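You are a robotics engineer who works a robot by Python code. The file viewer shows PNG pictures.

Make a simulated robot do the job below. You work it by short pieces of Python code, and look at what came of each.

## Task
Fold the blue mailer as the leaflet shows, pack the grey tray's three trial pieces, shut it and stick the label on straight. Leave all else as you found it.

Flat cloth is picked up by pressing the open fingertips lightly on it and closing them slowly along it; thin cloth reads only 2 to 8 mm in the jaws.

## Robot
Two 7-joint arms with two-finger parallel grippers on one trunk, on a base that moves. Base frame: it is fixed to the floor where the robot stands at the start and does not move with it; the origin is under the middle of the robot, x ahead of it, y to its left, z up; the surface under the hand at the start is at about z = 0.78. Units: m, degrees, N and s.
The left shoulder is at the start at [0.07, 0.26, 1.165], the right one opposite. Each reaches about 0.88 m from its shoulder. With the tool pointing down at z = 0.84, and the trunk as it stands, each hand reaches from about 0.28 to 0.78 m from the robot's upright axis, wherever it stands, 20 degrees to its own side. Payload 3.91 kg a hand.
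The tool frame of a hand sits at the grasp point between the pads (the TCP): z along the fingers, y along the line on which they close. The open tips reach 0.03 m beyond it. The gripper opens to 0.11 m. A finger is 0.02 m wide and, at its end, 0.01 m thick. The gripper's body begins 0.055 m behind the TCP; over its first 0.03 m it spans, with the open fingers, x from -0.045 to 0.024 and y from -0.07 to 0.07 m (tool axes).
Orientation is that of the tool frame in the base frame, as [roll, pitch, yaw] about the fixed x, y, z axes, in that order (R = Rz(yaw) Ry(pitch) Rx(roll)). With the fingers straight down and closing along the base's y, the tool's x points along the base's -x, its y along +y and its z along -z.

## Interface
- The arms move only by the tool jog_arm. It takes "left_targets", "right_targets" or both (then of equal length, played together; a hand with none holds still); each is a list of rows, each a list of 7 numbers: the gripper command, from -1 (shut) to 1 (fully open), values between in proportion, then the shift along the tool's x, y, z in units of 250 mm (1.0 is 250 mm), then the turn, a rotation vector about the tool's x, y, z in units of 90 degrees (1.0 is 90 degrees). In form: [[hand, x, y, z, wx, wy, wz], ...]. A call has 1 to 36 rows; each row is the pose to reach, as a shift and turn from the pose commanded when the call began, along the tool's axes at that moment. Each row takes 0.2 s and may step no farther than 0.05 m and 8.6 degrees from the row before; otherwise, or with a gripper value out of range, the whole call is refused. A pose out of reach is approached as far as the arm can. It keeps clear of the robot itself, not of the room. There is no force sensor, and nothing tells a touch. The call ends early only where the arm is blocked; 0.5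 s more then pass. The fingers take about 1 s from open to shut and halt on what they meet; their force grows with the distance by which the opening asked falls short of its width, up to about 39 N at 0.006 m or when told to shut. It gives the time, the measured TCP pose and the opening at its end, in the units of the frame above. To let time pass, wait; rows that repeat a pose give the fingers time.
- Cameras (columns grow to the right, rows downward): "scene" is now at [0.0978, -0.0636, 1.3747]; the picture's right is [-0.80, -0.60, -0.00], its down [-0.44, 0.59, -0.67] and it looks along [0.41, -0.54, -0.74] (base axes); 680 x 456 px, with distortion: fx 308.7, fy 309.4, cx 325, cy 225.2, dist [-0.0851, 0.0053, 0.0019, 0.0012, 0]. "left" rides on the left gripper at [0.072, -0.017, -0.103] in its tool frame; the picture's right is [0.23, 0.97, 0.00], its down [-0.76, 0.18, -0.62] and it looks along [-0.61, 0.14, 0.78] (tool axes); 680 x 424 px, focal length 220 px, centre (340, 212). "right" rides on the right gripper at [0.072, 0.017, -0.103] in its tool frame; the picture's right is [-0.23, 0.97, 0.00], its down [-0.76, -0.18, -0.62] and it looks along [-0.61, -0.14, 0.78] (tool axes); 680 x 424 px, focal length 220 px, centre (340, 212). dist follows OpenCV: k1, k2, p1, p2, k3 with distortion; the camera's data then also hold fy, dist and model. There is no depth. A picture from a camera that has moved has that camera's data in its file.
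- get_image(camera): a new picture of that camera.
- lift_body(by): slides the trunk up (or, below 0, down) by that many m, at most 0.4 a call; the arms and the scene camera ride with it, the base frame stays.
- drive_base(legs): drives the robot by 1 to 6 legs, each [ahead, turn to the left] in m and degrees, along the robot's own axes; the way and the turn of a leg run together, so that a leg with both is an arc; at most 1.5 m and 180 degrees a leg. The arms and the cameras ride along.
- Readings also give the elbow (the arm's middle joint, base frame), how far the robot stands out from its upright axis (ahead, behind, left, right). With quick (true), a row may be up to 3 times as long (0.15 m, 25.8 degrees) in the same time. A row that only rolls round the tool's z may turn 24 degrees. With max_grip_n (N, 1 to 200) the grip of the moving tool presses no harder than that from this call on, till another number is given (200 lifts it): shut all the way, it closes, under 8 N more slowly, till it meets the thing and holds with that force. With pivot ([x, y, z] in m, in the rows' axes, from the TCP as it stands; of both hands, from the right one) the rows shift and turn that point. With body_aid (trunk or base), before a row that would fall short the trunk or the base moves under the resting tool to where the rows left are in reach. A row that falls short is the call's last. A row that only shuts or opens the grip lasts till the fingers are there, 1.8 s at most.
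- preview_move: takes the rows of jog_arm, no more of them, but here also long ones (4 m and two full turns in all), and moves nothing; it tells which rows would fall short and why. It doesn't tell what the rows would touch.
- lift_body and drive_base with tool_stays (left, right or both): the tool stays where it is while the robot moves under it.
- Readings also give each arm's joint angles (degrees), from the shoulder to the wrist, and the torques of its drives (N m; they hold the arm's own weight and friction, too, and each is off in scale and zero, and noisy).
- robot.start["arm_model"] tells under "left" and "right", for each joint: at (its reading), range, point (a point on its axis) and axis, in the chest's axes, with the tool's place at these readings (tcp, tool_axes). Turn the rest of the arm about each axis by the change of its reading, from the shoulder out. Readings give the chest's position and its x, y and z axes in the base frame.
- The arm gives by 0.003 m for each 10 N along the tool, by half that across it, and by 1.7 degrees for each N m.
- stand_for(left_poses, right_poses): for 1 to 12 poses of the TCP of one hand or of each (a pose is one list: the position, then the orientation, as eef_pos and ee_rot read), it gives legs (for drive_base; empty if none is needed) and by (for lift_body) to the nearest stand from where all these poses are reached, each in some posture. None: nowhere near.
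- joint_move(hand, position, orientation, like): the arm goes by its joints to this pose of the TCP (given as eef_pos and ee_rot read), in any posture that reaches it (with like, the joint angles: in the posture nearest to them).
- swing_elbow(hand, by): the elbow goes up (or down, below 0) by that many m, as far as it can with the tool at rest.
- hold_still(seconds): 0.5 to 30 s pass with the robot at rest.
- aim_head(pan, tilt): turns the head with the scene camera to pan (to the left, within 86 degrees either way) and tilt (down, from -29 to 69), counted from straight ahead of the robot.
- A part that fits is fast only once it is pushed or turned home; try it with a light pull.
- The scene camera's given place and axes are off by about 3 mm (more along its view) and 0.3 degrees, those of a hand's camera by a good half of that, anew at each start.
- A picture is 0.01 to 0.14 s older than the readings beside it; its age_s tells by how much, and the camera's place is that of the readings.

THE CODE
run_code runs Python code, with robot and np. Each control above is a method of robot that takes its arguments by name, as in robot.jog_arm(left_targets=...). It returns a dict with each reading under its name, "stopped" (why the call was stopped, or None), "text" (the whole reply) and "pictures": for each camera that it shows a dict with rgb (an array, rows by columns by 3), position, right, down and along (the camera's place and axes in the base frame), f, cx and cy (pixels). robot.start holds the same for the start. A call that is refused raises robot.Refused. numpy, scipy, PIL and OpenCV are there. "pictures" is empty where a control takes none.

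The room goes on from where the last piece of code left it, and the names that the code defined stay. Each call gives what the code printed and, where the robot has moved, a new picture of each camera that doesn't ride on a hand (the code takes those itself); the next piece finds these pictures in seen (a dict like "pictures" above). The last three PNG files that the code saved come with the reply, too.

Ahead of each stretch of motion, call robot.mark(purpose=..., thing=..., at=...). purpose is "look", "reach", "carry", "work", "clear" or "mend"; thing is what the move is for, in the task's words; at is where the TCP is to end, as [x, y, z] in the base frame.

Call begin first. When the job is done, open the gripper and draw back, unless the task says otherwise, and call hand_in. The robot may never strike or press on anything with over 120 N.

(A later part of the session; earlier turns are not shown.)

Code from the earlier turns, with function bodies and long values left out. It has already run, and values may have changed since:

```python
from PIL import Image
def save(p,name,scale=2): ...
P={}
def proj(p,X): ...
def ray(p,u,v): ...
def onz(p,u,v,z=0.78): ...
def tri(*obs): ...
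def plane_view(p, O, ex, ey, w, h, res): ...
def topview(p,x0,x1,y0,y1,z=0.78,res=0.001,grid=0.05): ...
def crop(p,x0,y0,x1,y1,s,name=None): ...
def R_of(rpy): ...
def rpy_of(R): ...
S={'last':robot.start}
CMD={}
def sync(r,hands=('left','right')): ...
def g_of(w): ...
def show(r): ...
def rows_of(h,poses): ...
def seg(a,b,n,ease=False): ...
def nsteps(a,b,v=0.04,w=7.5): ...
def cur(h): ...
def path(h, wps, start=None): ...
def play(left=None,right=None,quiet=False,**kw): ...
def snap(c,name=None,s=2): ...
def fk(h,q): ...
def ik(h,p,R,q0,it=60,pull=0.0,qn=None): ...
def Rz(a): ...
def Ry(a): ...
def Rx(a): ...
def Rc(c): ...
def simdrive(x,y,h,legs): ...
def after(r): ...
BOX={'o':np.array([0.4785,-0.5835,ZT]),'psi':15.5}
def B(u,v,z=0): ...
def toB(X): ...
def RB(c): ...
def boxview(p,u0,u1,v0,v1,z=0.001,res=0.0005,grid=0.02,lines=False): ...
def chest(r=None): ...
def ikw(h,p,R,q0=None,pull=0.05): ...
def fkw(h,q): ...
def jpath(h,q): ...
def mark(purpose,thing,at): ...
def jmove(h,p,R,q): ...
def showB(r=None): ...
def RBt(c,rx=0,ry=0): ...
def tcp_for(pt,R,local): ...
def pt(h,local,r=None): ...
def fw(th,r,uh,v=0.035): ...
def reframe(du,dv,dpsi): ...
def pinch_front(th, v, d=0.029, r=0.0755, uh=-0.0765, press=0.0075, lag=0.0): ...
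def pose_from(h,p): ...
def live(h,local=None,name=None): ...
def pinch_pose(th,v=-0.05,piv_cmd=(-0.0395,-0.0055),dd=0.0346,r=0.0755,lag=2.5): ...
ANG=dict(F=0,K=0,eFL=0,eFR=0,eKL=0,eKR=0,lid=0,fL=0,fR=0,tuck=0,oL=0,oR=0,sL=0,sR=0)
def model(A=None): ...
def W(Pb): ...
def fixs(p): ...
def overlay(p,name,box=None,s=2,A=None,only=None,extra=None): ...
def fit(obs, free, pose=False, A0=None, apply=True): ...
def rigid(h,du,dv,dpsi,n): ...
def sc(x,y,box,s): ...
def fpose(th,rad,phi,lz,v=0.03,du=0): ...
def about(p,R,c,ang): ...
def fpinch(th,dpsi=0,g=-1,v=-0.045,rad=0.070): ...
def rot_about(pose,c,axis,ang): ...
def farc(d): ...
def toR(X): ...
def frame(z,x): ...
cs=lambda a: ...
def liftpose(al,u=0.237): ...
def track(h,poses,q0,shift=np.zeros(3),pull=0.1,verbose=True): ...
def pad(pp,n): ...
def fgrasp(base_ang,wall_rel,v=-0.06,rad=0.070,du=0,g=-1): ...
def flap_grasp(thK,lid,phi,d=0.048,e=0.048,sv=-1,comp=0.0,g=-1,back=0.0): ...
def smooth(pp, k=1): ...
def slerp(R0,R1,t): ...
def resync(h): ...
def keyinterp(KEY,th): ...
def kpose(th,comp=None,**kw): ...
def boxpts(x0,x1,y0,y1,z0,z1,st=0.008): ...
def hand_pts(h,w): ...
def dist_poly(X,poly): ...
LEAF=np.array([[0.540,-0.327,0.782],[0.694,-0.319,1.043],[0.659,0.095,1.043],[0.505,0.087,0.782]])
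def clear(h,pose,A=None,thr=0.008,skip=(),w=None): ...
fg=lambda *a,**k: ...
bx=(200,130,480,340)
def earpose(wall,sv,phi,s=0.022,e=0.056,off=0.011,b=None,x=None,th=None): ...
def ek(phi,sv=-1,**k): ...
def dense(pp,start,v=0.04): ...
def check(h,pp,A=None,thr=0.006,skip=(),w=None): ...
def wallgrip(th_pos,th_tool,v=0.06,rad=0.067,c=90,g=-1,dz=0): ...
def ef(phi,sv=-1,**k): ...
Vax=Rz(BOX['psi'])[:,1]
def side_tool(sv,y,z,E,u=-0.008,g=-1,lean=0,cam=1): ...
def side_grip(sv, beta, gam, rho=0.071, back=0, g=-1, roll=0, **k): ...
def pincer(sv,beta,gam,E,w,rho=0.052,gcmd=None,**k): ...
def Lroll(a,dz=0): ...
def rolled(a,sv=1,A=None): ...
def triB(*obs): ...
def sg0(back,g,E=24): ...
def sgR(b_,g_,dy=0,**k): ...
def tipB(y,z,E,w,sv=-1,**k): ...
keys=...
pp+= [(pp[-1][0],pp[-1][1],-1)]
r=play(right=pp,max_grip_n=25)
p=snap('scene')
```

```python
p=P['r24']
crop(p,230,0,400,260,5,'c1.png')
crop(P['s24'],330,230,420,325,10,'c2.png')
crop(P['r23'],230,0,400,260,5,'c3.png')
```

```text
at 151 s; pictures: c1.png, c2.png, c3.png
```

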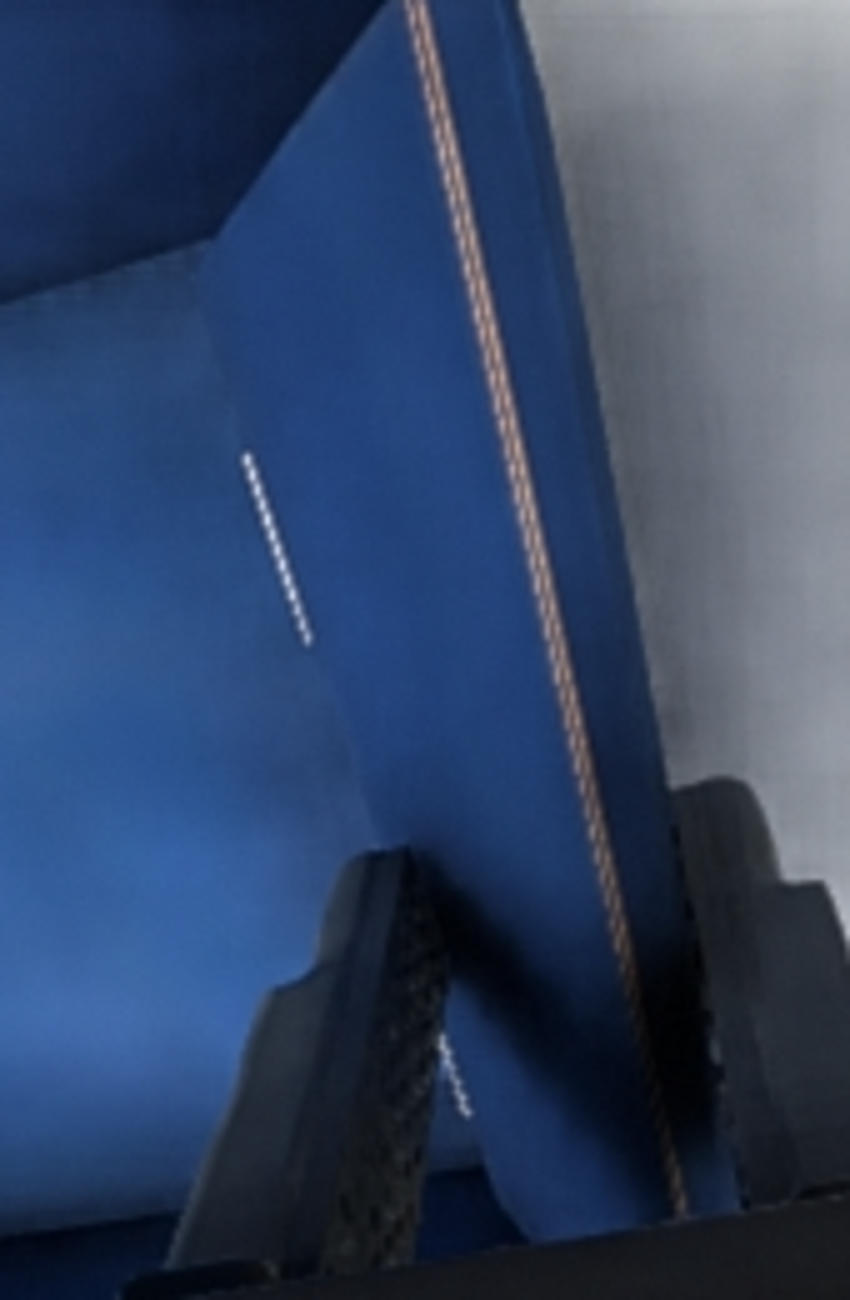

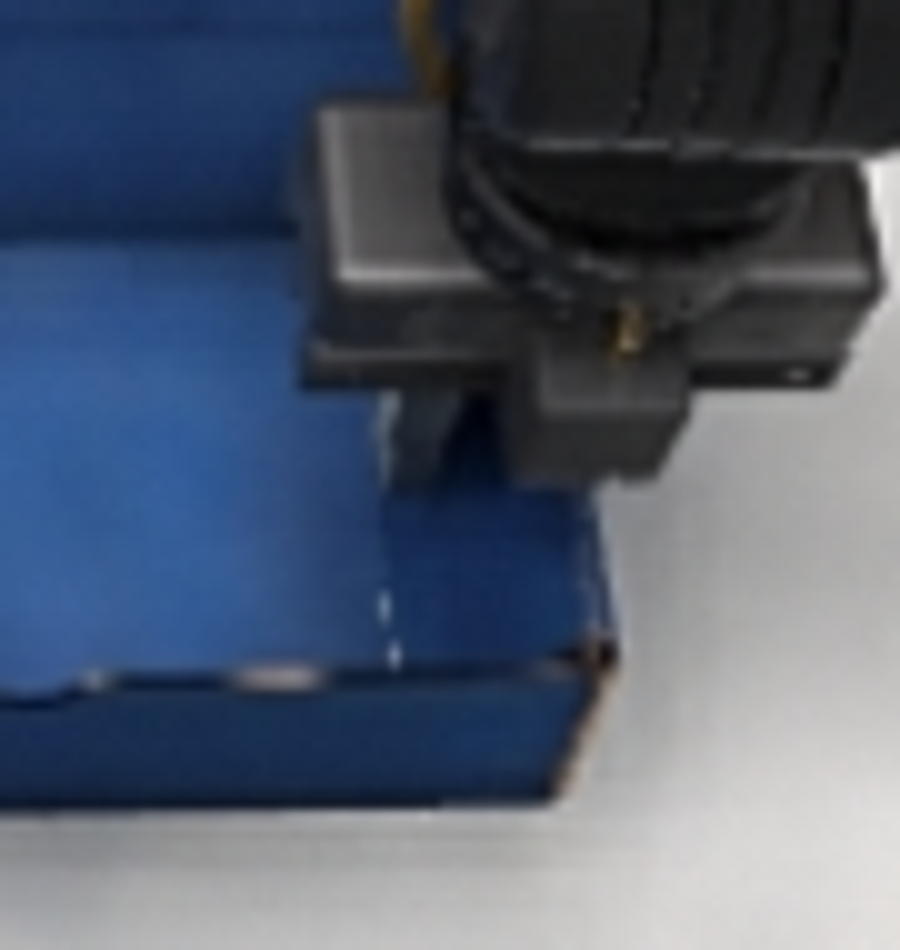

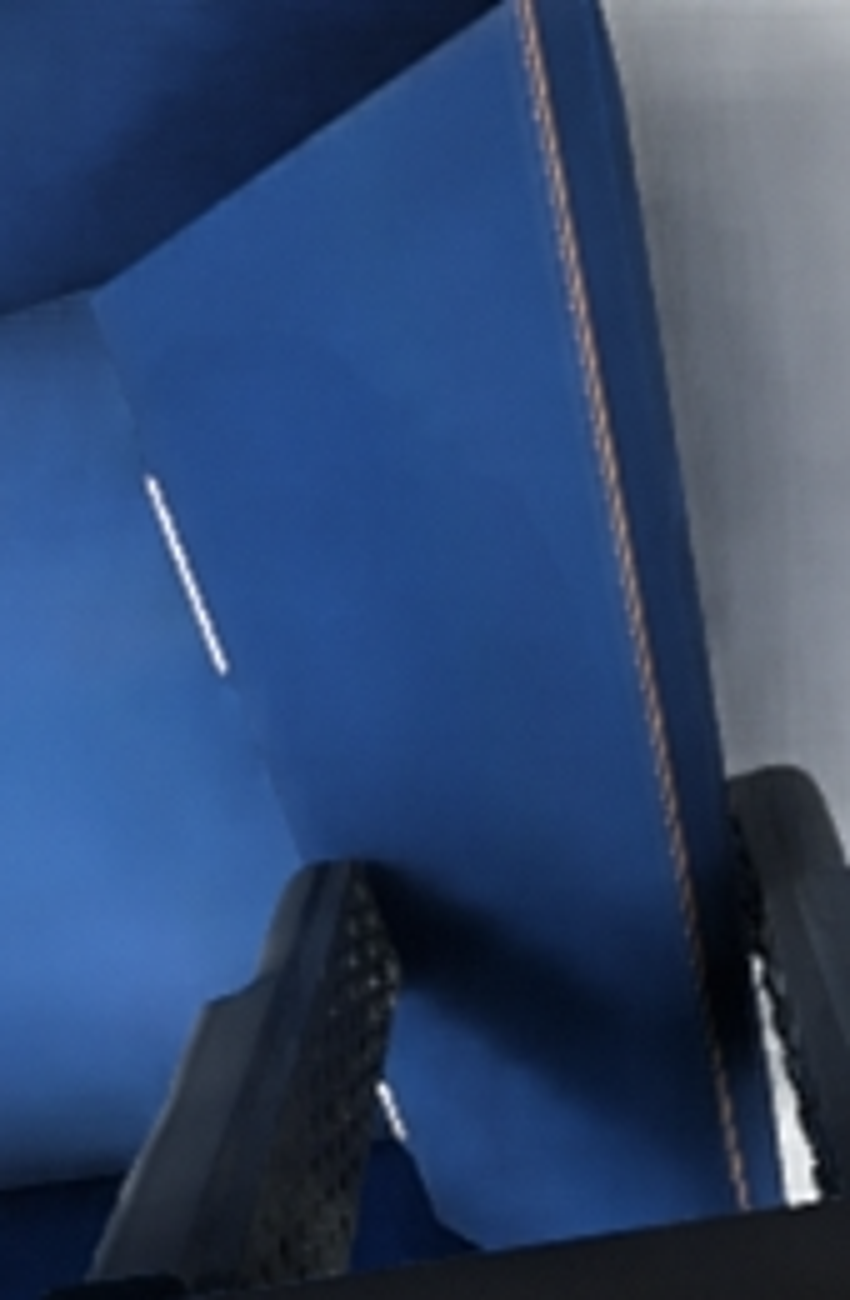

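```python
def onplaneB(p,px,py,axis,val):
    p=fixs(p); o=toB(p['position']); d=Rz(-BOX['psi'])@ray(p,px,py); t=(val-o[axis])/d[axis]; return np.round((o+t*d)*1000,1)
bb=(230,0,400,260)
for nm,pts in (('r24',[(247,452),(310,645)]),('r23',[(150,477),(225,672)])):
    p=P[nm]; print(nm,'cam',np.round(toB(p['position'])*1000,1))
    for q,u in zip(pts,(0.056,0.026)):
        print('  ',onplaneB(p,*sc(*q,bb,5),0,u))
p=P['r24']
print('front tab end',onplaneB(p,*sc(468,1115,bb,5),0,-0.056))
for z in (0.075,0.08,0.085):
    print(z,'stripe',onplaneB(p,*sc(415,0,bb,5),2,z),onplaneB(p,*sc(548,600,bb,5),2,z),onplaneB(p,*sc(680,1210,bb,5),2,z),'outer',onplaneB(p,*sc(520,0,bb,5),2,z),onplaneB(p,*sc(630,560,bb,5),2,z),onplaneB(p,*sc(738,1190,bb,5),2,z))
bs=(330,230,420,325)
for z in (0.005,0.01,0.015,0.02): print('scene tab',z,onplaneB(P['s24'],*sc(385,610,bs,10),2,z))
print('scene top corner',onplaneB(P['s24'],*sc(598,650,bs,10),0,-0.075),onplaneB(P['s24'],*sc(615,660,bs,10),0,-0.079),onplaneB(P['s24'],*sc(562,798,bs,10),0,-0.079))
fit([(P['s24'],'lid',1,*sc(357,238,bx,4.5)),(P['s24'],'lid',2,*sc(826,235,bx,4.5))],['K'],apply=False)
```

```text
r24 cam [  52.8 -129.6  174.2]
   [  56.  -613.5 1724.5]
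   [ 26.  -75.3   0.6]
r23 cam [  55.7 -124.5  184.9]
   [  56.  -136.2  211.3]
   [ 26.  -49.   14.5]
front tab end [-56.  -79.5  12.3]
0.075 stripe [  74.9 -119.5   75. ] [  36.7 -119.7   75. ] [ -31.6 -119.8   75. ] outer [  73.3 -126.3   75. ] [  38.2 -127.    75. ] [ -29.8 -126.8   75. ]
0.08 stripe [  73.8 -120.    80. ] [  37.5 -120.2   80. ] [ -27.4 -120.3   80. ] outer [  72.3 -126.4   80. ] [  39.  -127.2   80. ] [ -25.6 -126.9   80. ]
0.085 stripe [  72.7 -120.5   85. ] [  38.3 -120.7   85. ] [ -23.1 -120.8   85. ] outer [  71.3 -126.6   85. ] [  39.7 -127.3   85. ] [ -21.5 -127.1   85. ]
scene tab 0.005 [-28.4 -89.5   5. ]
scene tab 0.01 [-30.8 -88.6  10. ]
scene tab 0.015 [-33.2 -87.8  15. ]
scene tab 0.02 [-35.7 -87.   20. ]
scene top corner [ -75.  -120.8   79.9] [ -79.  -123.2   83.5] [ -79.  -123.5   12.4]
{'K': np.float64(81.0)} res [-2.5  0.1 -0.4 -0.4]
at 151 s; pictures: none, as the robot has not moved
```

```python
for nm,pts in (('r24',[(247,452),(310,645),(468,1115)]),('r23',[(150,477),(225,672),(402,1135)])):
    p=P[nm]
    for z in (0.003,0.01,0.015,0.02,0.025,0.03,0.035):
        print(nm,z,[onplaneB(p,*sc(*q,bb,5),2,z) for q in pts])
for z in (0.01,0.02,0.03,0.04): print('s23 tab',z,onplaneB(P['s23'],*sc(705,722,bx,4.5),2,z))
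```

```text
r24 0.003 [array([ 52.5, -76.1,   3. ]), array([ 26.4, -76. ,   3. ]), array([-62.3, -76.6,   3. ])]
r24 0.01 [array([ 52.5, -78.3,  10. ]), array([ 27.5, -78.2,  10. ]), array([-57.6, -78.8,  10. ])]
r24 0.015 [array([ 52.5, -79.9,  15. ]), array([ 28.2, -79.8,  15. ]), array([-54.2, -80.3,  15. ])]
r24 0.02 [array([ 52.5, -81.4,  20. ]), array([ 29. , -81.4,  20. ]), array([-50.8, -81.9,  20. ])]
r24 0.025 [array([ 52.5, -83. ,  25. ]), array([ 29.8, -82.9,  25. ]), array([-47.5, -83.4,  25. ])]
r24 0.03 [array([ 52.5, -84.6,  30. ]), array([ 30.5, -84.5,  30. ]), array([-44.1, -85. ,  30. ])]
r24 0.035 [array([ 52.6, -86.1,  35. ]), array([ 31.3, -86. ,  35. ]), array([-40.8, -86.5,  35. ])]
r23 0.003 [array([ 53.5, -43.8,   3. ]), array([ 24., -44.,   3.]), array([-74. , -44.4,   3. ])]
r23 0.01 [array([ 53.5, -46.9,  10. ]), array([ 25.2, -47.1,  10. ]), array([-69. , -47.5,  10. ])]
r23 0.015 [array([ 53.6, -49.1,  15. ]), array([ 26.1, -49.3,  15. ]), array([-65.5, -49.7,  15. ])]
r23 0.02 [array([ 53.7, -51.3,  20. ]), array([ 27. , -51.5,  20. ]), array([-61.9, -51.9,  20. ])]
r23 0.025 [array([ 53.7, -53.5,  25. ]), array([ 27.8, -53.7,  25. ]), array([-58.3, -54.1,  25. ])]
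r23 0.03 [array([ 53.8, -55.8,  30. ]), array([ 28.7, -55.9,  30. ]), array([-54.8, -56.3,  30. ])]
r23 0.035 [array([ 53.8, -58. ,  35. ]), array([ 29.6, -58.1,  35. ]), array([-51.2, -58.5,  35. ])]
s23 tab 0.01 [-29.  -61.7  10. ]
s23 tab 0.02 [-34.  -60.5  20. ]
s23 tab 0.03 [-38.9 -59.3  30. ]
s23 tab 0.04 [-43.8 -58.1  40. ]
at 151 s; pictures: none, as the robot has not moved
```

```python
from PIL import ImageEnhance
for nm in ('r24','r23'):
    p=P[nm]; x0,y0,x1,y1=(295,0,375,70) if nm=='r24' else (310,0,390,70)
    im=np.array(crop(p,x0,y0,x1,y1,14)).astype(float)
    im=np.clip((im/255)**0.6*255*1.2,0,255).astype(np.uint8)
    Image.fromarray(im).save(nm+'c.png')
p=P['r24']
for q in [(555,130),(540,70),(520,0)]:
    print(q,[onplaneB(p,*sc(*q,bb,5),0,u) for u in (0.076,0.079)],onplaneB(p,*sc(*q,bb,5),2,0.0))
p=P['r23']
for z in (0,0.08): print('r23',z,'stripe',onplaneB(p,*sc(625,600,bb,5),2,z),'sil',onplaneB(p,*sc(703,600,bb,5),2,z),onplaneB(p,*sc(615,70,bb,5),2,z))
p=P['r24']
for z in (0,0.08): print('r24',z,'stripe',onplaneB(p,*sc(548,600,bb,5),2,z),'sil',onplaneB(p,*sc(637,600,bb,5),2,z))
for nm,pts in (('r24',[(75,238),(330,516),(545,97)]),('r23',[(158,221),(372,489),(497,117)])):
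    print(nm,[onplaneB(P[nm],x/2-0.25,y/2-0.25,2,0.0023) for x,y in pts])
```

```text
(555, 130) [array([  76. , -125.3,    3.9]), array([  79. , -124.7,  -18.2])] [  76.5 -125.2    0. ]
(540, 70) [array([  76. , -125.7,   37.3]), array([  79. , -125.2,   19.5])] [  82.3 -124.6    0. ]
(520, 0) [array([  76. , -125.8,   62. ]), array([  79. , -125.3,   47.5])] [  88.8 -123.8    0. ]
r23 0 stripe [  20.8 -110.7    0. ] sil [  18.3 -122.6    0. ] [  82.7 -121.3    0. ]
r23 0.08 stripe [  35.9 -116.7   80. ] sil [  34.5 -123.4   80. ] [  71.  -122.7   80. ]
r24 0 stripe [  24.4 -112.3    0. ] sil [  21.6 -125.1    0. ]
r24 0.08 stripe [  37.5 -120.2   80. ] sil [  36.  -127.2   80. ]
r24 [array([ 76. , 120.2,   2.3]), array([-77.4, 116.7,   2.3]), array([ 75.3, -80.4,   2.3])]
r23 [array([ 76.8, 117.2,   2.3]), array([-77.1, 117.4,   2.3]), array([ 76.5, -45.3,   2.3])]
at 151 s; pictures: r24c.png, r23c.png
```

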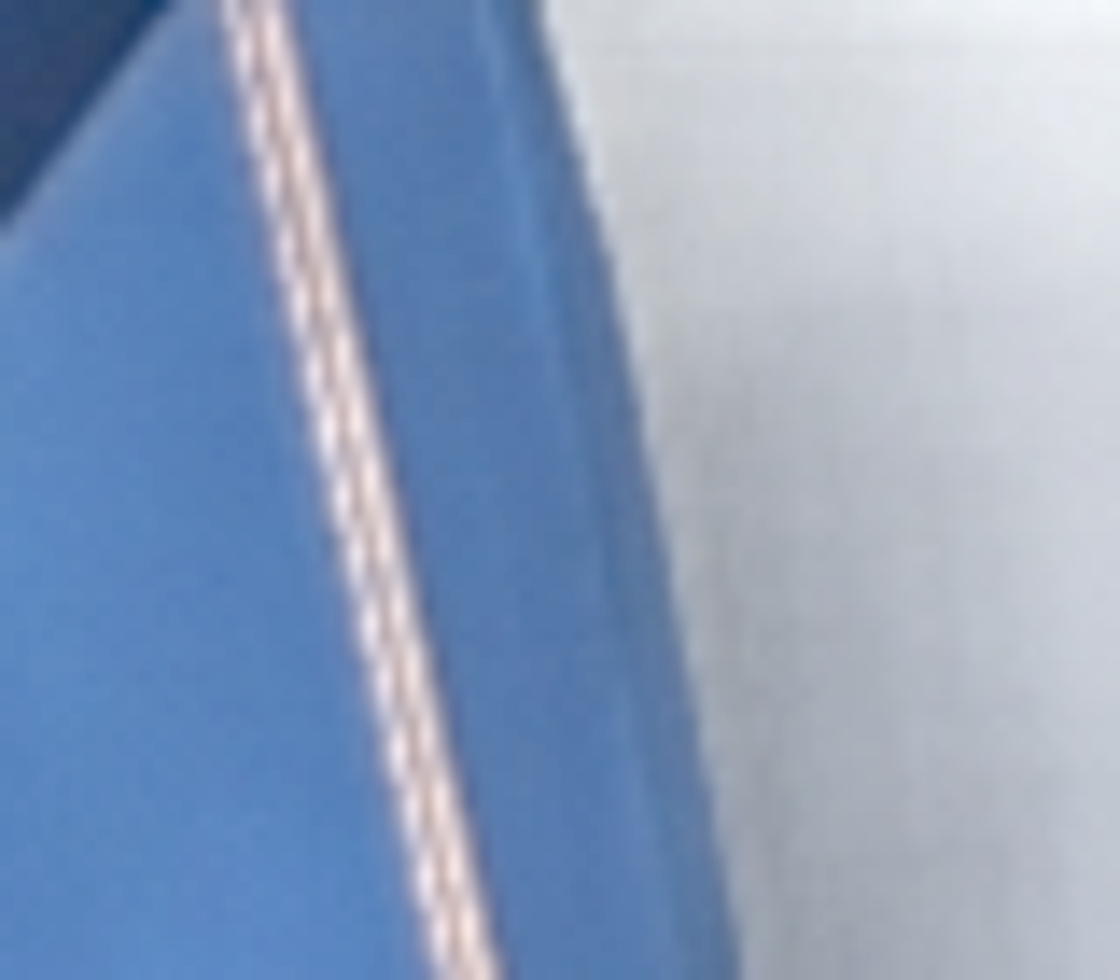

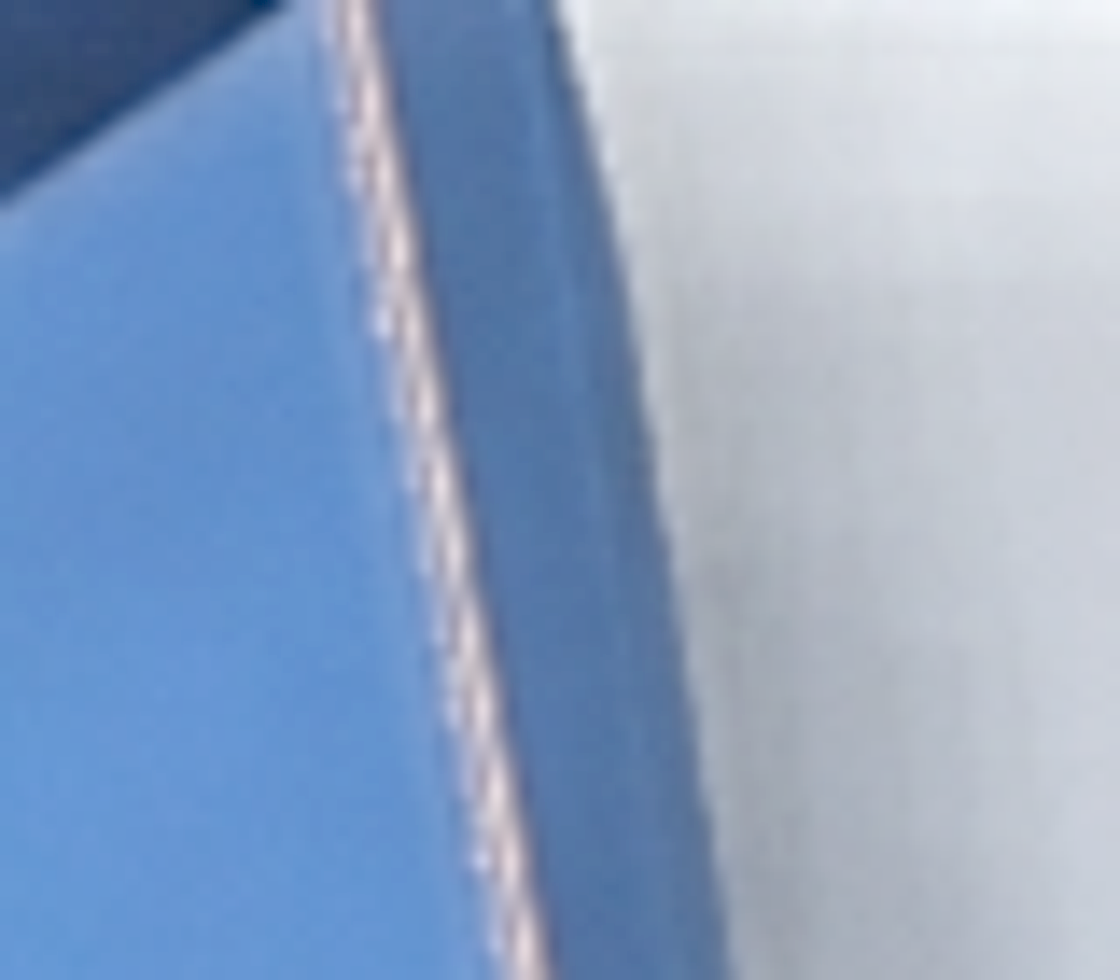

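```python
ANG.update(K=81,sR=148,oR=89)
A={'F':80}
print('left now',np.round(toB(CMD['left'][0])*1000,1))
L0=cur('left')
wp=[(L0[0]+B(-0.004,0,0.004)-B(0,0,0),L0[1],g_of(0.028),0.01),
    (B(-0.088,0.062,0.125),RB(90),g_of(0.028)),
   ]
q0=ek(-38,sv=1)
print(np.round(toB(q0[0])*1000,1),np.round(Rz(-BOX['psi'])@q0[1],2))
for ph in (-45,-38,-30,-20,0,20,40,60,90,120,150,170):
    q=ek(ph,sv=1); print(ph,np.round(toB(q[0]+0.03*q[1][:,2])*1000,1),clear('left',q,{'eKL':max(ph,-21),'F':80},thr=0.012))
for ph in (-10,0,40,90,130,170):
    q=ef(ph,sv=1,th=80); print(ph,np.round(toB(q[0]+0.03*q[1][:,2])*1000,1),clear('left',q,{'eKL':88,'eFL':max(ph,0),'F':80},thr=0.012))
print(np.round(np.array([toB(x) for x in LEAF])*1000))
track('left',[ek(ph,sv=1) for ph in (-38,0,40,90,130,170)]+[ef(ph,sv=1,th=80) for ph in (-10,90,170)],S['last']['left_joint angles']);
```

```text
left now [-79.2  61.2  57.6]
[128.2 171.5  52. ] [[-0.11  0.99 -0.11]
 [ 0.68  0.   -0.73]
 [-0.72 -0.16 -0.67]]
-45 [129.2 144.   31.2] ['f-/eKL 5']
-38 [125.  149.5  31.8] ['f-/eKL 1']
-30 [119.3 155.1  31.8] ['f+/eKL 11', 'f-/eKL 0']
-20 [111.3 161.   31.2] ['f+/eKL 4', 'f-/eKL 0']
0 [ 92.9 168.2  30.4] ['f+/eKL 9', 'f-/eKL 1']
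20 [ 73.6 168.8  29.7] ['f+/eKL 8', 'f-/eKL 0']
40 [ 55.4 162.6  29.5] ['f+/eKL 4', 'f-/eKL 0']
60 [ 40.6 150.6  29.4] ['f+/eKL 1', 'f-/eKL 0']
90 [ 28.4 124.9  27.8] ['f+/eKL 1', 'f-/eKL 0', 'body/eFL 10']
120 [30.6 96.3 23.8] ['f+/eKL 1', 'f-/eKL 1', 'body/F 1', 'body/eFL 0']
150 [47.4 72.5 21.2] ['f+/eKL 0', 'f-/eKL 3', 'body/F 0', 'body/eFL 3']
170 [64.3 62.6 18.6] ['f+/K 6', 'f+/eKL 0', 'f-/base 11', 'f-/K 11', 'f-/eKL 3', 'body/F 8']
-10 [-102.7  168.5   31.9] ['f+/eFL 4']
0 [-93.3 171.3  33.5] ['f+/eFL 0', 'f-/eFL 11']
40 [-55.3 165.2  40.2] ['f+/eFL 0', 'f-/eFL 3']
90 [-27.3 126.3  45.2] ['f+/eFL 1', 'f-/eFL 1']
130 [-33.3  87.7  44.1] ['f+/eFL 2', 'f-/eFL 0']
170 [-62.2  62.   39. ] ['f+/eFL 9', 'f-/F 4', 'f-/eFL 0']
[[187. 262.   2.]
 [338. 232. 263.]
 [407. 641. 263.]
 [256. 672.   2.]]
    [  74   27 -108   58  -35   42   49] 0.0
    [ 68  36 -95  73 -40  27  46] 0.0
    [ 59  45 -87  96 -34   0  43] 0.0
    [ 51  43 -84 112 -28 -34  31] 0.0
    [ 48  33 -84 112 -28 -56  19] 0.0
    [ 50  26 -83 105 -30 -62  10] 0.0
    [ 58  42 -86 130 -66 -36  72] 0.0
    [ 69  34 -92 116 -62 -27  71] 0.0
    [ 71  23 -98 118 -62 -33  83] 0.0
at 151 s; pictures: none, as the robot has not moved
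```

```python
print([j['range'] for j in robot.start['arm_model']['left']['joints']] if 'joints' in robot.start['arm_model']['left'] else robot.start['arm_model']['left'])
def minclear(h,pose,A,skip=(),w=0.0,parts=None):
    p,R,g=pose; M={k:v for k,v in model(A).items() if not k.startswith('slot')}
    M['leaflet']=(LEAF-BOX['o'])@Rz(BOX['psi']); best=(9,'')
    for nm,X in hand_pts(h,w).items():
        if parts and nm not in parts: continue
        Xb=(p+X@R.T-BOX['o'])@Rz(BOX['psi'])
        best=min(best,(Xb[:,2].min(),nm+'/table'))
        lo,hi=Xb.min(0),Xb.max(0)
        for k,poly in M.items():
            if k in skip or (nm+'/'+k) in skip: continue
            gap=np.maximum(np.maximum(poly.min(0)-hi,lo-poly.max(0)),0)
            if np.linalg.norm(gap)>best[0]: continue
            best=min(best,(dist_poly(Xb,poly).min(),nm+'/'+k))
    return best
for ph in (90,120,150,170):
    res=[]
    for bn in (0.35,0.45,0.55,0.62):
        for bv in (0.15,0.3,0.45):
            for c in (90,120,140,160):
                for s in (0.025,0.04):
                    be=np.sqrt(1-bn*bn-bv*bv); x=[-np.cos(np.radians(c)),0,np.sin(np.radians(c))]
                    q=earpose('K',1,ph,s=s,b=[bn,be,bv],x=x)
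                    d=minclear('left',q,{'eKL':ph,'F':86},parts=('body','cam','wrist'))
                    res.append((round(d[0]*1000),bn,bv,c,s,d[1]))
    res.sort(reverse=True); print(ph,res[:6],[r_ for r_ in res if r_[3]==90][:2],[r_ for r_ in res if r_[3]==120][:2])
```

```text
{'at': [134.98, -11.95, -128.67, 99.38, -34.88, 36.29, -155.92], 'range': [[-66.0, 170.0], [-23.0, 147.0], [-147.0, 147.0], [2.0, 144.0], [-84.0, 84.0], [-115.0, 115.0], [-172.0, 172.0]], 'point': [[0.0698, 0.1881, 0.0], [0.0698, 0.2605, 0.0], [0.1484, 0.237, 0.0785], [0.3418, 0.1585, 0.2445], [0.4135, -0.0188, 0.1094], [0.4554, -0.0375, 0.0469], [0.4554, -0.0375, -0.0081]], 'axis': [[0.0, -1.0, 0.0003], [-0.7069, 0.0002, 0.7073], [-0.692, 0.2068, -0.6917], [0.6434, 0.6112, -0.4609], [-0.7361, 0.3285, -0.5918], [0.4076, 0.9132, 0.0], [0.0001, 0.0, 1.0]], 'slides': [False, False, False, False, False, False, False], 'tcp': [0.4554, -0.0375, -0.1431], 'tool_axes': [[-1.0, -0.0005, 0.0001], [-0.0005, 1.0, 0.0], [-0.0001, 0.0, -1.0]]}
90 [(47, 0.45, 0.45, 160, 0.04, 'cam/eFL'), (45, 0.55, 0.15, 160, 0.04, 'body/F'), (45, 0.45, 0.3, 160, 0.04, 'body/fL'), (45, 0.45, 0.15, 160, 0.04, 'body/fL'), (43, 0.45, 0.45, 140, 0.04, 'body/F'), (42, 0.45, 0.15, 160, 0.025, 'body/eKL')] [(26, 0.45, 0.15, 90, 0.04, 'body/fL'), (25, 0.45, 0.45, 90, 0.04, 'body/eFL')] [(27, 0.45, 0.45, 120, 0.04, 'body/fL'), (26, 0.35, 0.45, 120, 0.025, 'body/fL')]
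120 [(43, 0.55, 0.15, 160, 0.04, 'cam/eFL'), (43, 0.45, 0.3, 160, 0.04, 'body/fL'), (43, 0.45, 0.15, 160, 0.04, 'body/fL'), (41, 0.45, 0.15, 160, 0.025, 'cam/eFL'), (37, 0.45, 0.45, 160, 0.04, 'cam/eFL'), (36, 0.62, 0.15, 160, 0.04, 'cam/eFL')] [(24, 0.45, 0.15, 90, 0.04, 'body/fL'), (23, 0.45, 0.3, 90, 0.04, 'body/fL')] [(22, 0.45, 0.45, 120, 0.04, 'body/fL'), (22, 0.45, 0.3, 120, 0.04, 'body/fL')]
150 [(32, 0.55, 0.15, 160, 0.04, 'cam/F'), (27, 0.45, 0.45, 160, 0.04, 'body/fL'), (26, 0.62, 0.15, 90, 0.04, 'body/F'), (26, 0.45, 0.3, 160, 0.04, 'body/fL'), (26, 0.45, 0.3, 160, 0.025, 'cam/F'), (26, 0.45, 0.15, 160, 0.04, 'body/lid')] [(26, 0.62, 0.15, 90, 0.04, 'body/F'), (23, 0.62, 0.3, 90, 0.04, 'body/F')] [(22, 0.62, 0.15, 120, 0.04, 'body/F'), (17, 0.55, 0.3, 120, 0.04, 'body/fL')]
170 [(20, 0.55, 0.3, 160, 0.04, 'body/fL'), (20, 0.55, 0.15, 160, 0.04, 'body/fL'), (17, 0.62, 0.15, 160, 0.04, 'cam/F'), (14, 0.55, 0.15, 160, 0.025, 'cam/F'), (13, 0.62, 0.15, 140, 0.04, 'body/fL'), (13, 0.55, 0.45, 160, 0.04, 'cam/F')] [(11, 0.62, 0.15, 90, 0.04, 'body/lid'), (11, 0.62, 0.15, 90, 0.025, 'body/lid')] [(11, 0.62, 0.45, 120, 0.04, 'body/fL'), (11, 0.62, 0.45, 120, 0.025, 'body/fL')]
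at 151 s; pictures: none, as the robot has not moved
```

```python
EK2=[[-38,0,.68,.73,.043],[0,.08,.68,.73,.04],[40,.3,.72,.62,.04],[90,.5,.78,.38,.04],[130,.6,.77,.22,.04],[172,.655,.74,.15,.04]]
def ek2(phi,sv=1,**k):
    _,bn,be,bv,s=keyinterp(EK2,phi); t=np.clip(phi/150,0,1)
    return earpose('K',sv,phi,s=s,b=[bn,be,bv],x=[0,-(1-t)*0.7,0.7],**k)
def backoff(q,d,g=None): return (q[0]-d*q[1][:,2],q[1],q[2] if g is None else g)
for ph in (-38,0,40,90,130,150,170):
    print(ph,minclear('left',ek2(ph),{'eKL':max(ph,-21),'F':86},parts=('body','cam','wrist')))
L0=cur('left'); q0=ek2(-38); pre=backoff(q0,0.07)
wp=[(L0[0]+B(-0.003,-0.001,0.005)-B(0,0,0),L0[1],g_of(0.026),0.004),
    (B(-0.088,0.064,0.118),RB(90),g_of(0.026),0.03),
    (B(-0.05,0.13,0.135),slerp(RB(90),pre[1],0.25),-1),
    (B(0.03,0.215,0.125),slerp(RB(90),pre[1],0.65),-1),
    pre]
ppL=path('left',wp); ppL=ppL[:2]+smooth(ppL[2:],1)
check('left',ppL,{'F':82},thr=0.012)
R0=cur('right')
Rrel=(B(-0.008,-0.1085,0.062),R0[1],-1)
ppR=seg(R0,Rrel,2)
print(len(ppL),np.round(toB(R0[0])*1000,1))
```

```text
-38 (np.float64(0.022791568082075594), 'body/fL')
0 (np.float64(0.02989629423159538), 'body/fL')
40 (np.float64(0.03206571174463798), 'body/fL')
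90 (np.float64(0.01812291305059634), 'body/eFL')
130 (np.float64(0.01622925957758347), 'body/F')
150 (np.float64(0.024398461620267937), 'body/F')
170 (np.float64(0.014832022052982915), 'body/lid')
  row 0 ['f+/F 7', 'f-/F 1']
  row 1 ['f-/F 8']
  row 2 ['f-/F 11']
  row 3 ['f-/F 11']
12 [  -8.  -119.5   60. ]
at 151 s; pictures: none, as the robot has not moved
```

```python
mark('reach','left back ear of the blue mailer',pre[0])
r=play(left=[L0]+ppL,right=ppR,max_grip_n=15)
showB()
live('right',name='r25'); live('left',name='l25')
p=snap('scene'); P['s25']=p
overlay(P['r25'],'ov2.png',A={'F':82}); overlay(P['l25'],'ov3.png',A={'F':82}); overlay(p,'ov.png',bx,4.5,A={'F':82})
```

```text
t 155.1 stopped None
  left [0.4969, -0.3772, 0.8799] [-167.2, 46.3, 113.9] w 0.0 err mm [-2.9  0.7  0.7] deg [ 0.1 -0.2  0.2]
     q [81.3, 32.9, -115.7, 63.6, -30.0, 46.8, 53.2] tq [29.9, 0.78, 7.46, -0.81, 0.81, 0.84, 0.07] elb [0.242, -0.2015, 1.1896]
  right [0.443, -0.7333, 0.8379] [-179.8, -5.7, 14.5] w 0.0085 err mm [ 0.3  1.1 -4.1] deg [0.1 0.3 0.2]
     q [90.3, 12.2, -124.8, 103.8, -55.6, -13.2, -2.1] tq [26.28, -1.15, 7.58, 1.01, 0.25, -0.56, 0.0] elb [0.4644, -0.9273, 1.2351]
  base [-0.0446, -0.7252, 13.4] chest [-0.0432, -0.7235, 1.2524] out [0.68, 0.284, 0.522, 0.385]
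  B left tcp [133.  224.1  99.9] tip [130.  202.1  79.7] errB [-2.6  1.4  0.7] w 0.0
  B right tcp [  -7.5 -107.5   57.9] tip [  -4.5 -107.4   28. ] errB [ 0.5  1.  -4.1] w 0.0085
  live right tcp [  -6.8 -107.1   59. ] err [ 1.2  1.4 -3. ] [0.1 0.  0.4] 
  live left tcp [133.4 225.1 100.7] err [-2.3  2.4  1.5] [-0.1 -0.3  0.1]
at 155 s; pictures: scene, ov2.png, ov3.png, ov.png
```

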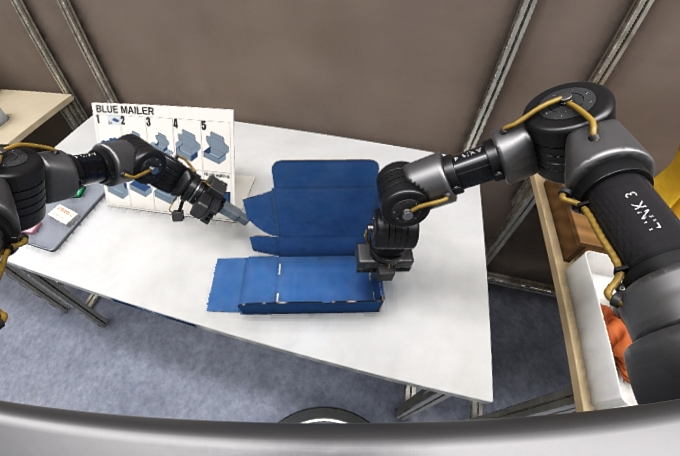

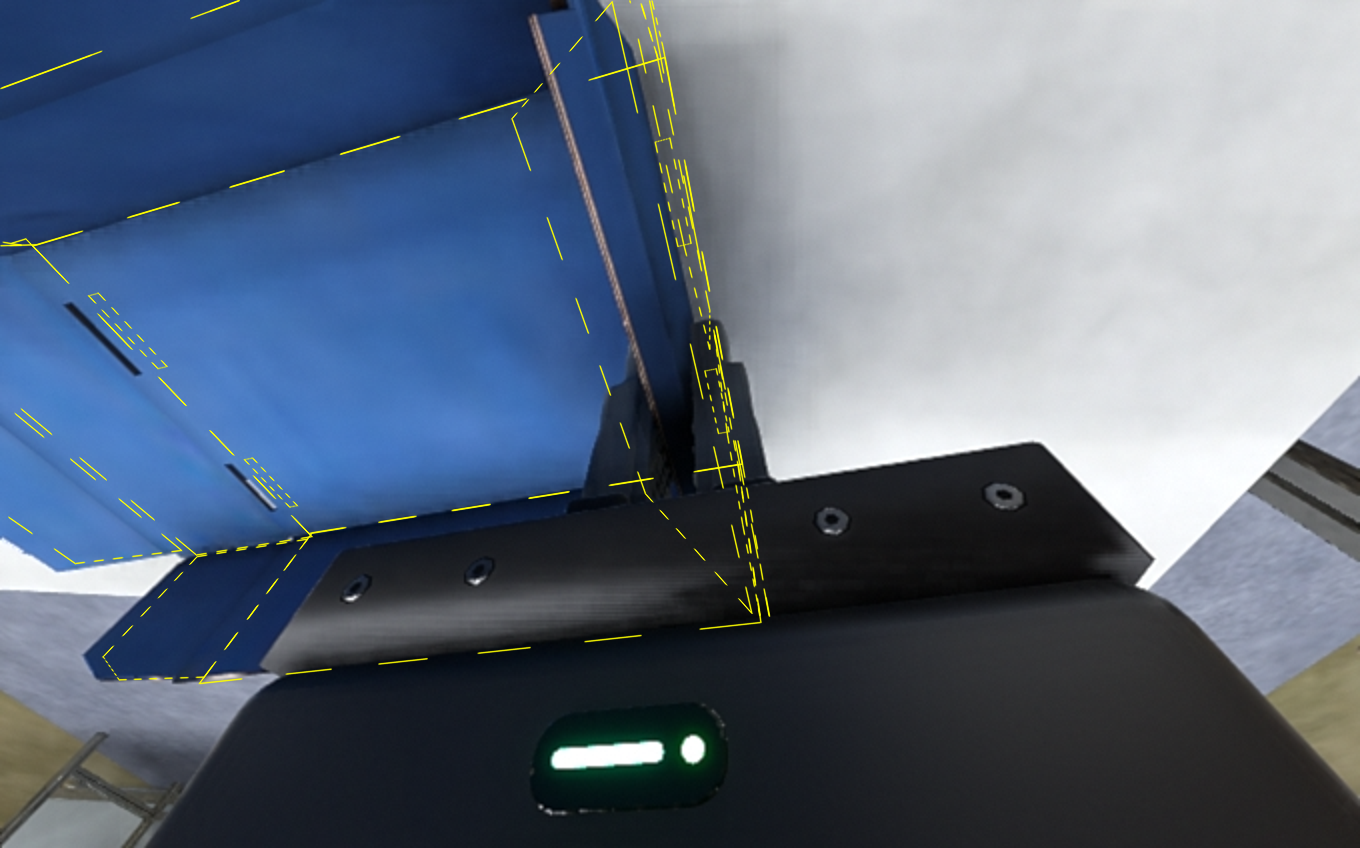

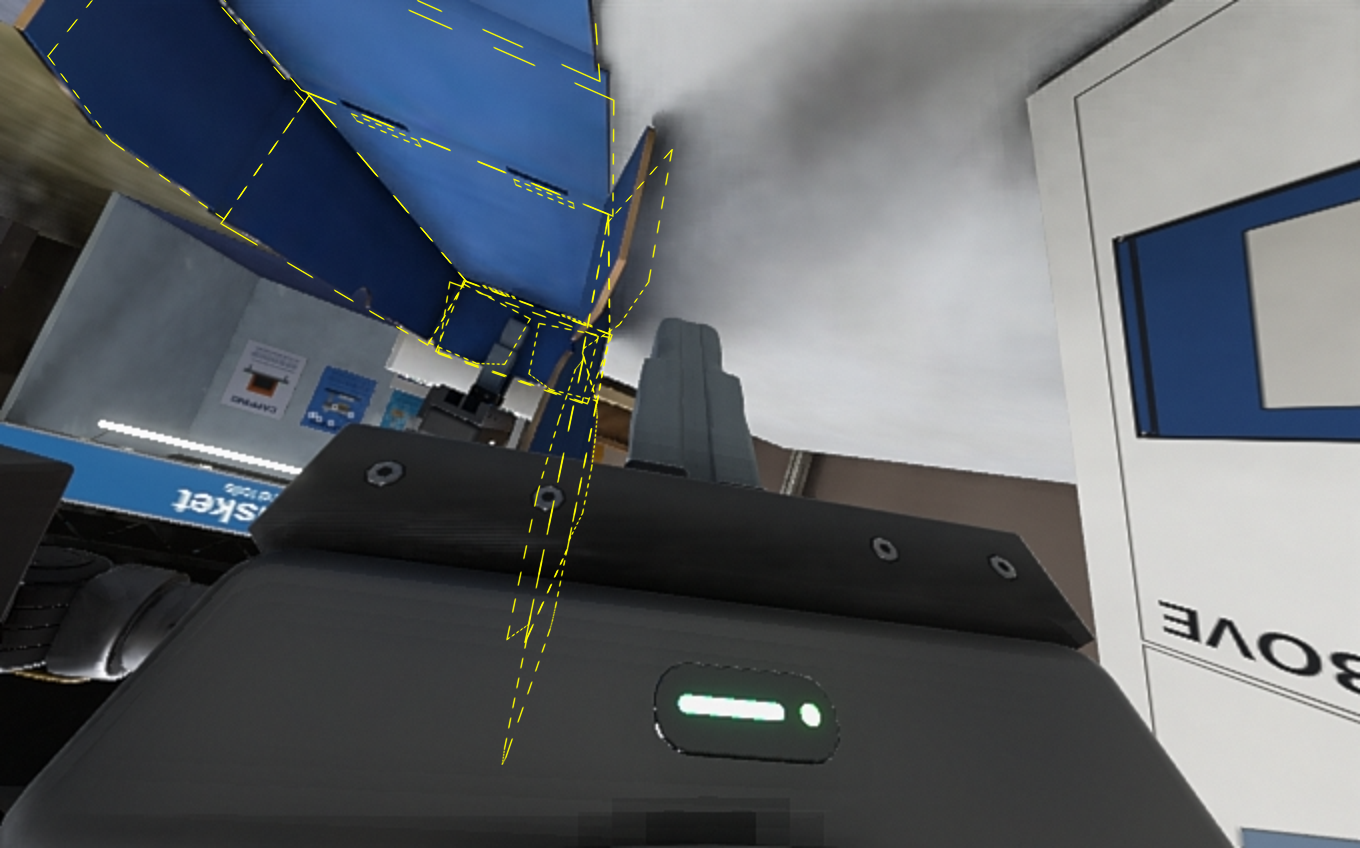

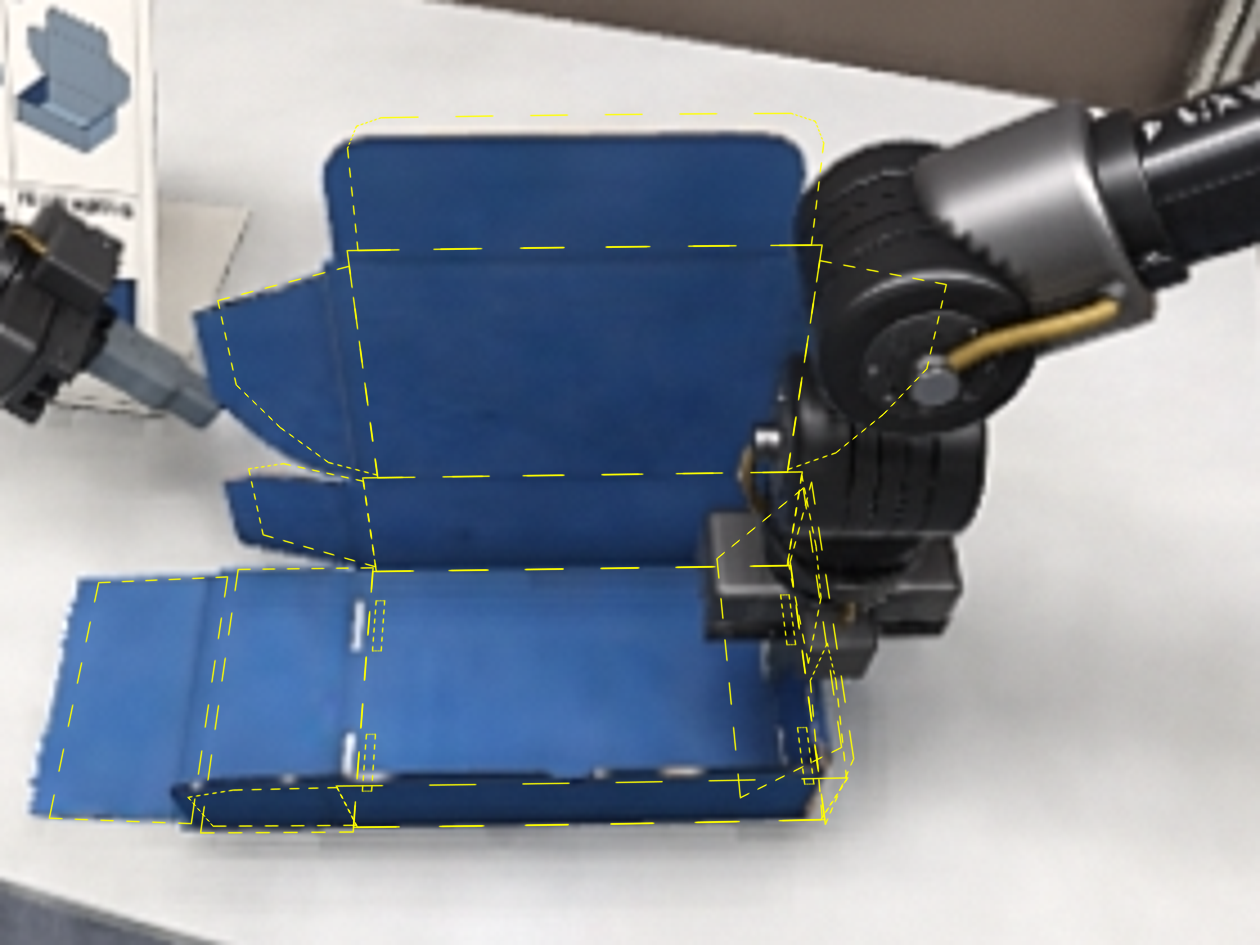

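```python
reframe(0,0.0105,0); ANG.update(F=85,K=83,sR=180,oR=90,eKL=-16)
l,rr,s=P['l25'],P['r25'],P['s25']
h=lambda x,y:(x/2-0.25,y/2-0.25)
obs=[(l,'slot1-1','c',*h(376,115)),(l,'slot11','c',*h(537,180)),(rr,'slot11','c',*h(102,339)),(rr,'slot1-1','c',*h(250,487)),
     (s,'slot11','c',*sc(358,627,bx,4.5)),(s,'lid',1,*sc(331,264,bx,4.5)),(l,'eKL',1,*h(651,128)),(l,'eFL',2,*h(20,26)),(rr,'eFL',2,*h(85,654))]
fit(obs,['F','K','eKL'],pose=True)
Uax=Rz(BOX['psi'])[:,0]; Vax=Rz(BOX['psi'])[:,1]; print(BOX)
overlay(rr,'ov2.png',(220,0,420,280),4.5)
im=np.array(crop(l,200,120,320,220,10)).astype(float); Image.fromarray(np.clip((im/255)**0.6*255*1.2,0,255).astype(np.uint8)).save('c1.png')
im=np.array(crop(s,335,250,405,325,14)).astype(float); Image.fromarray(np.clip((im/255)**0.7*255*1.1,0,255).astype(np.uint8)).save('c2.png')
```

```text
{'F': np.float64(84.4), 'K': np.float64(84.2), 'eKL': np.float64(-14.1), 'du': np.float64(0.5), 'dv': np.float64(-0.7), 'dpsi': np.float64(0.0)} res [ 0.6  0.4  2.5  1.4  3.5 -1.5  2.2 -0.9  0.7 -0.4 -1.8  0.8  1.5 -2.8
 -2.4  2.3 -2.5  0.8]
{'o': array([ 0.42161726, -0.61762106,  0.78      ]), 'psi': np.float64(14.364557792092798)}
at 155 s; pictures: ov2.png, c1.png, c2.png
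```

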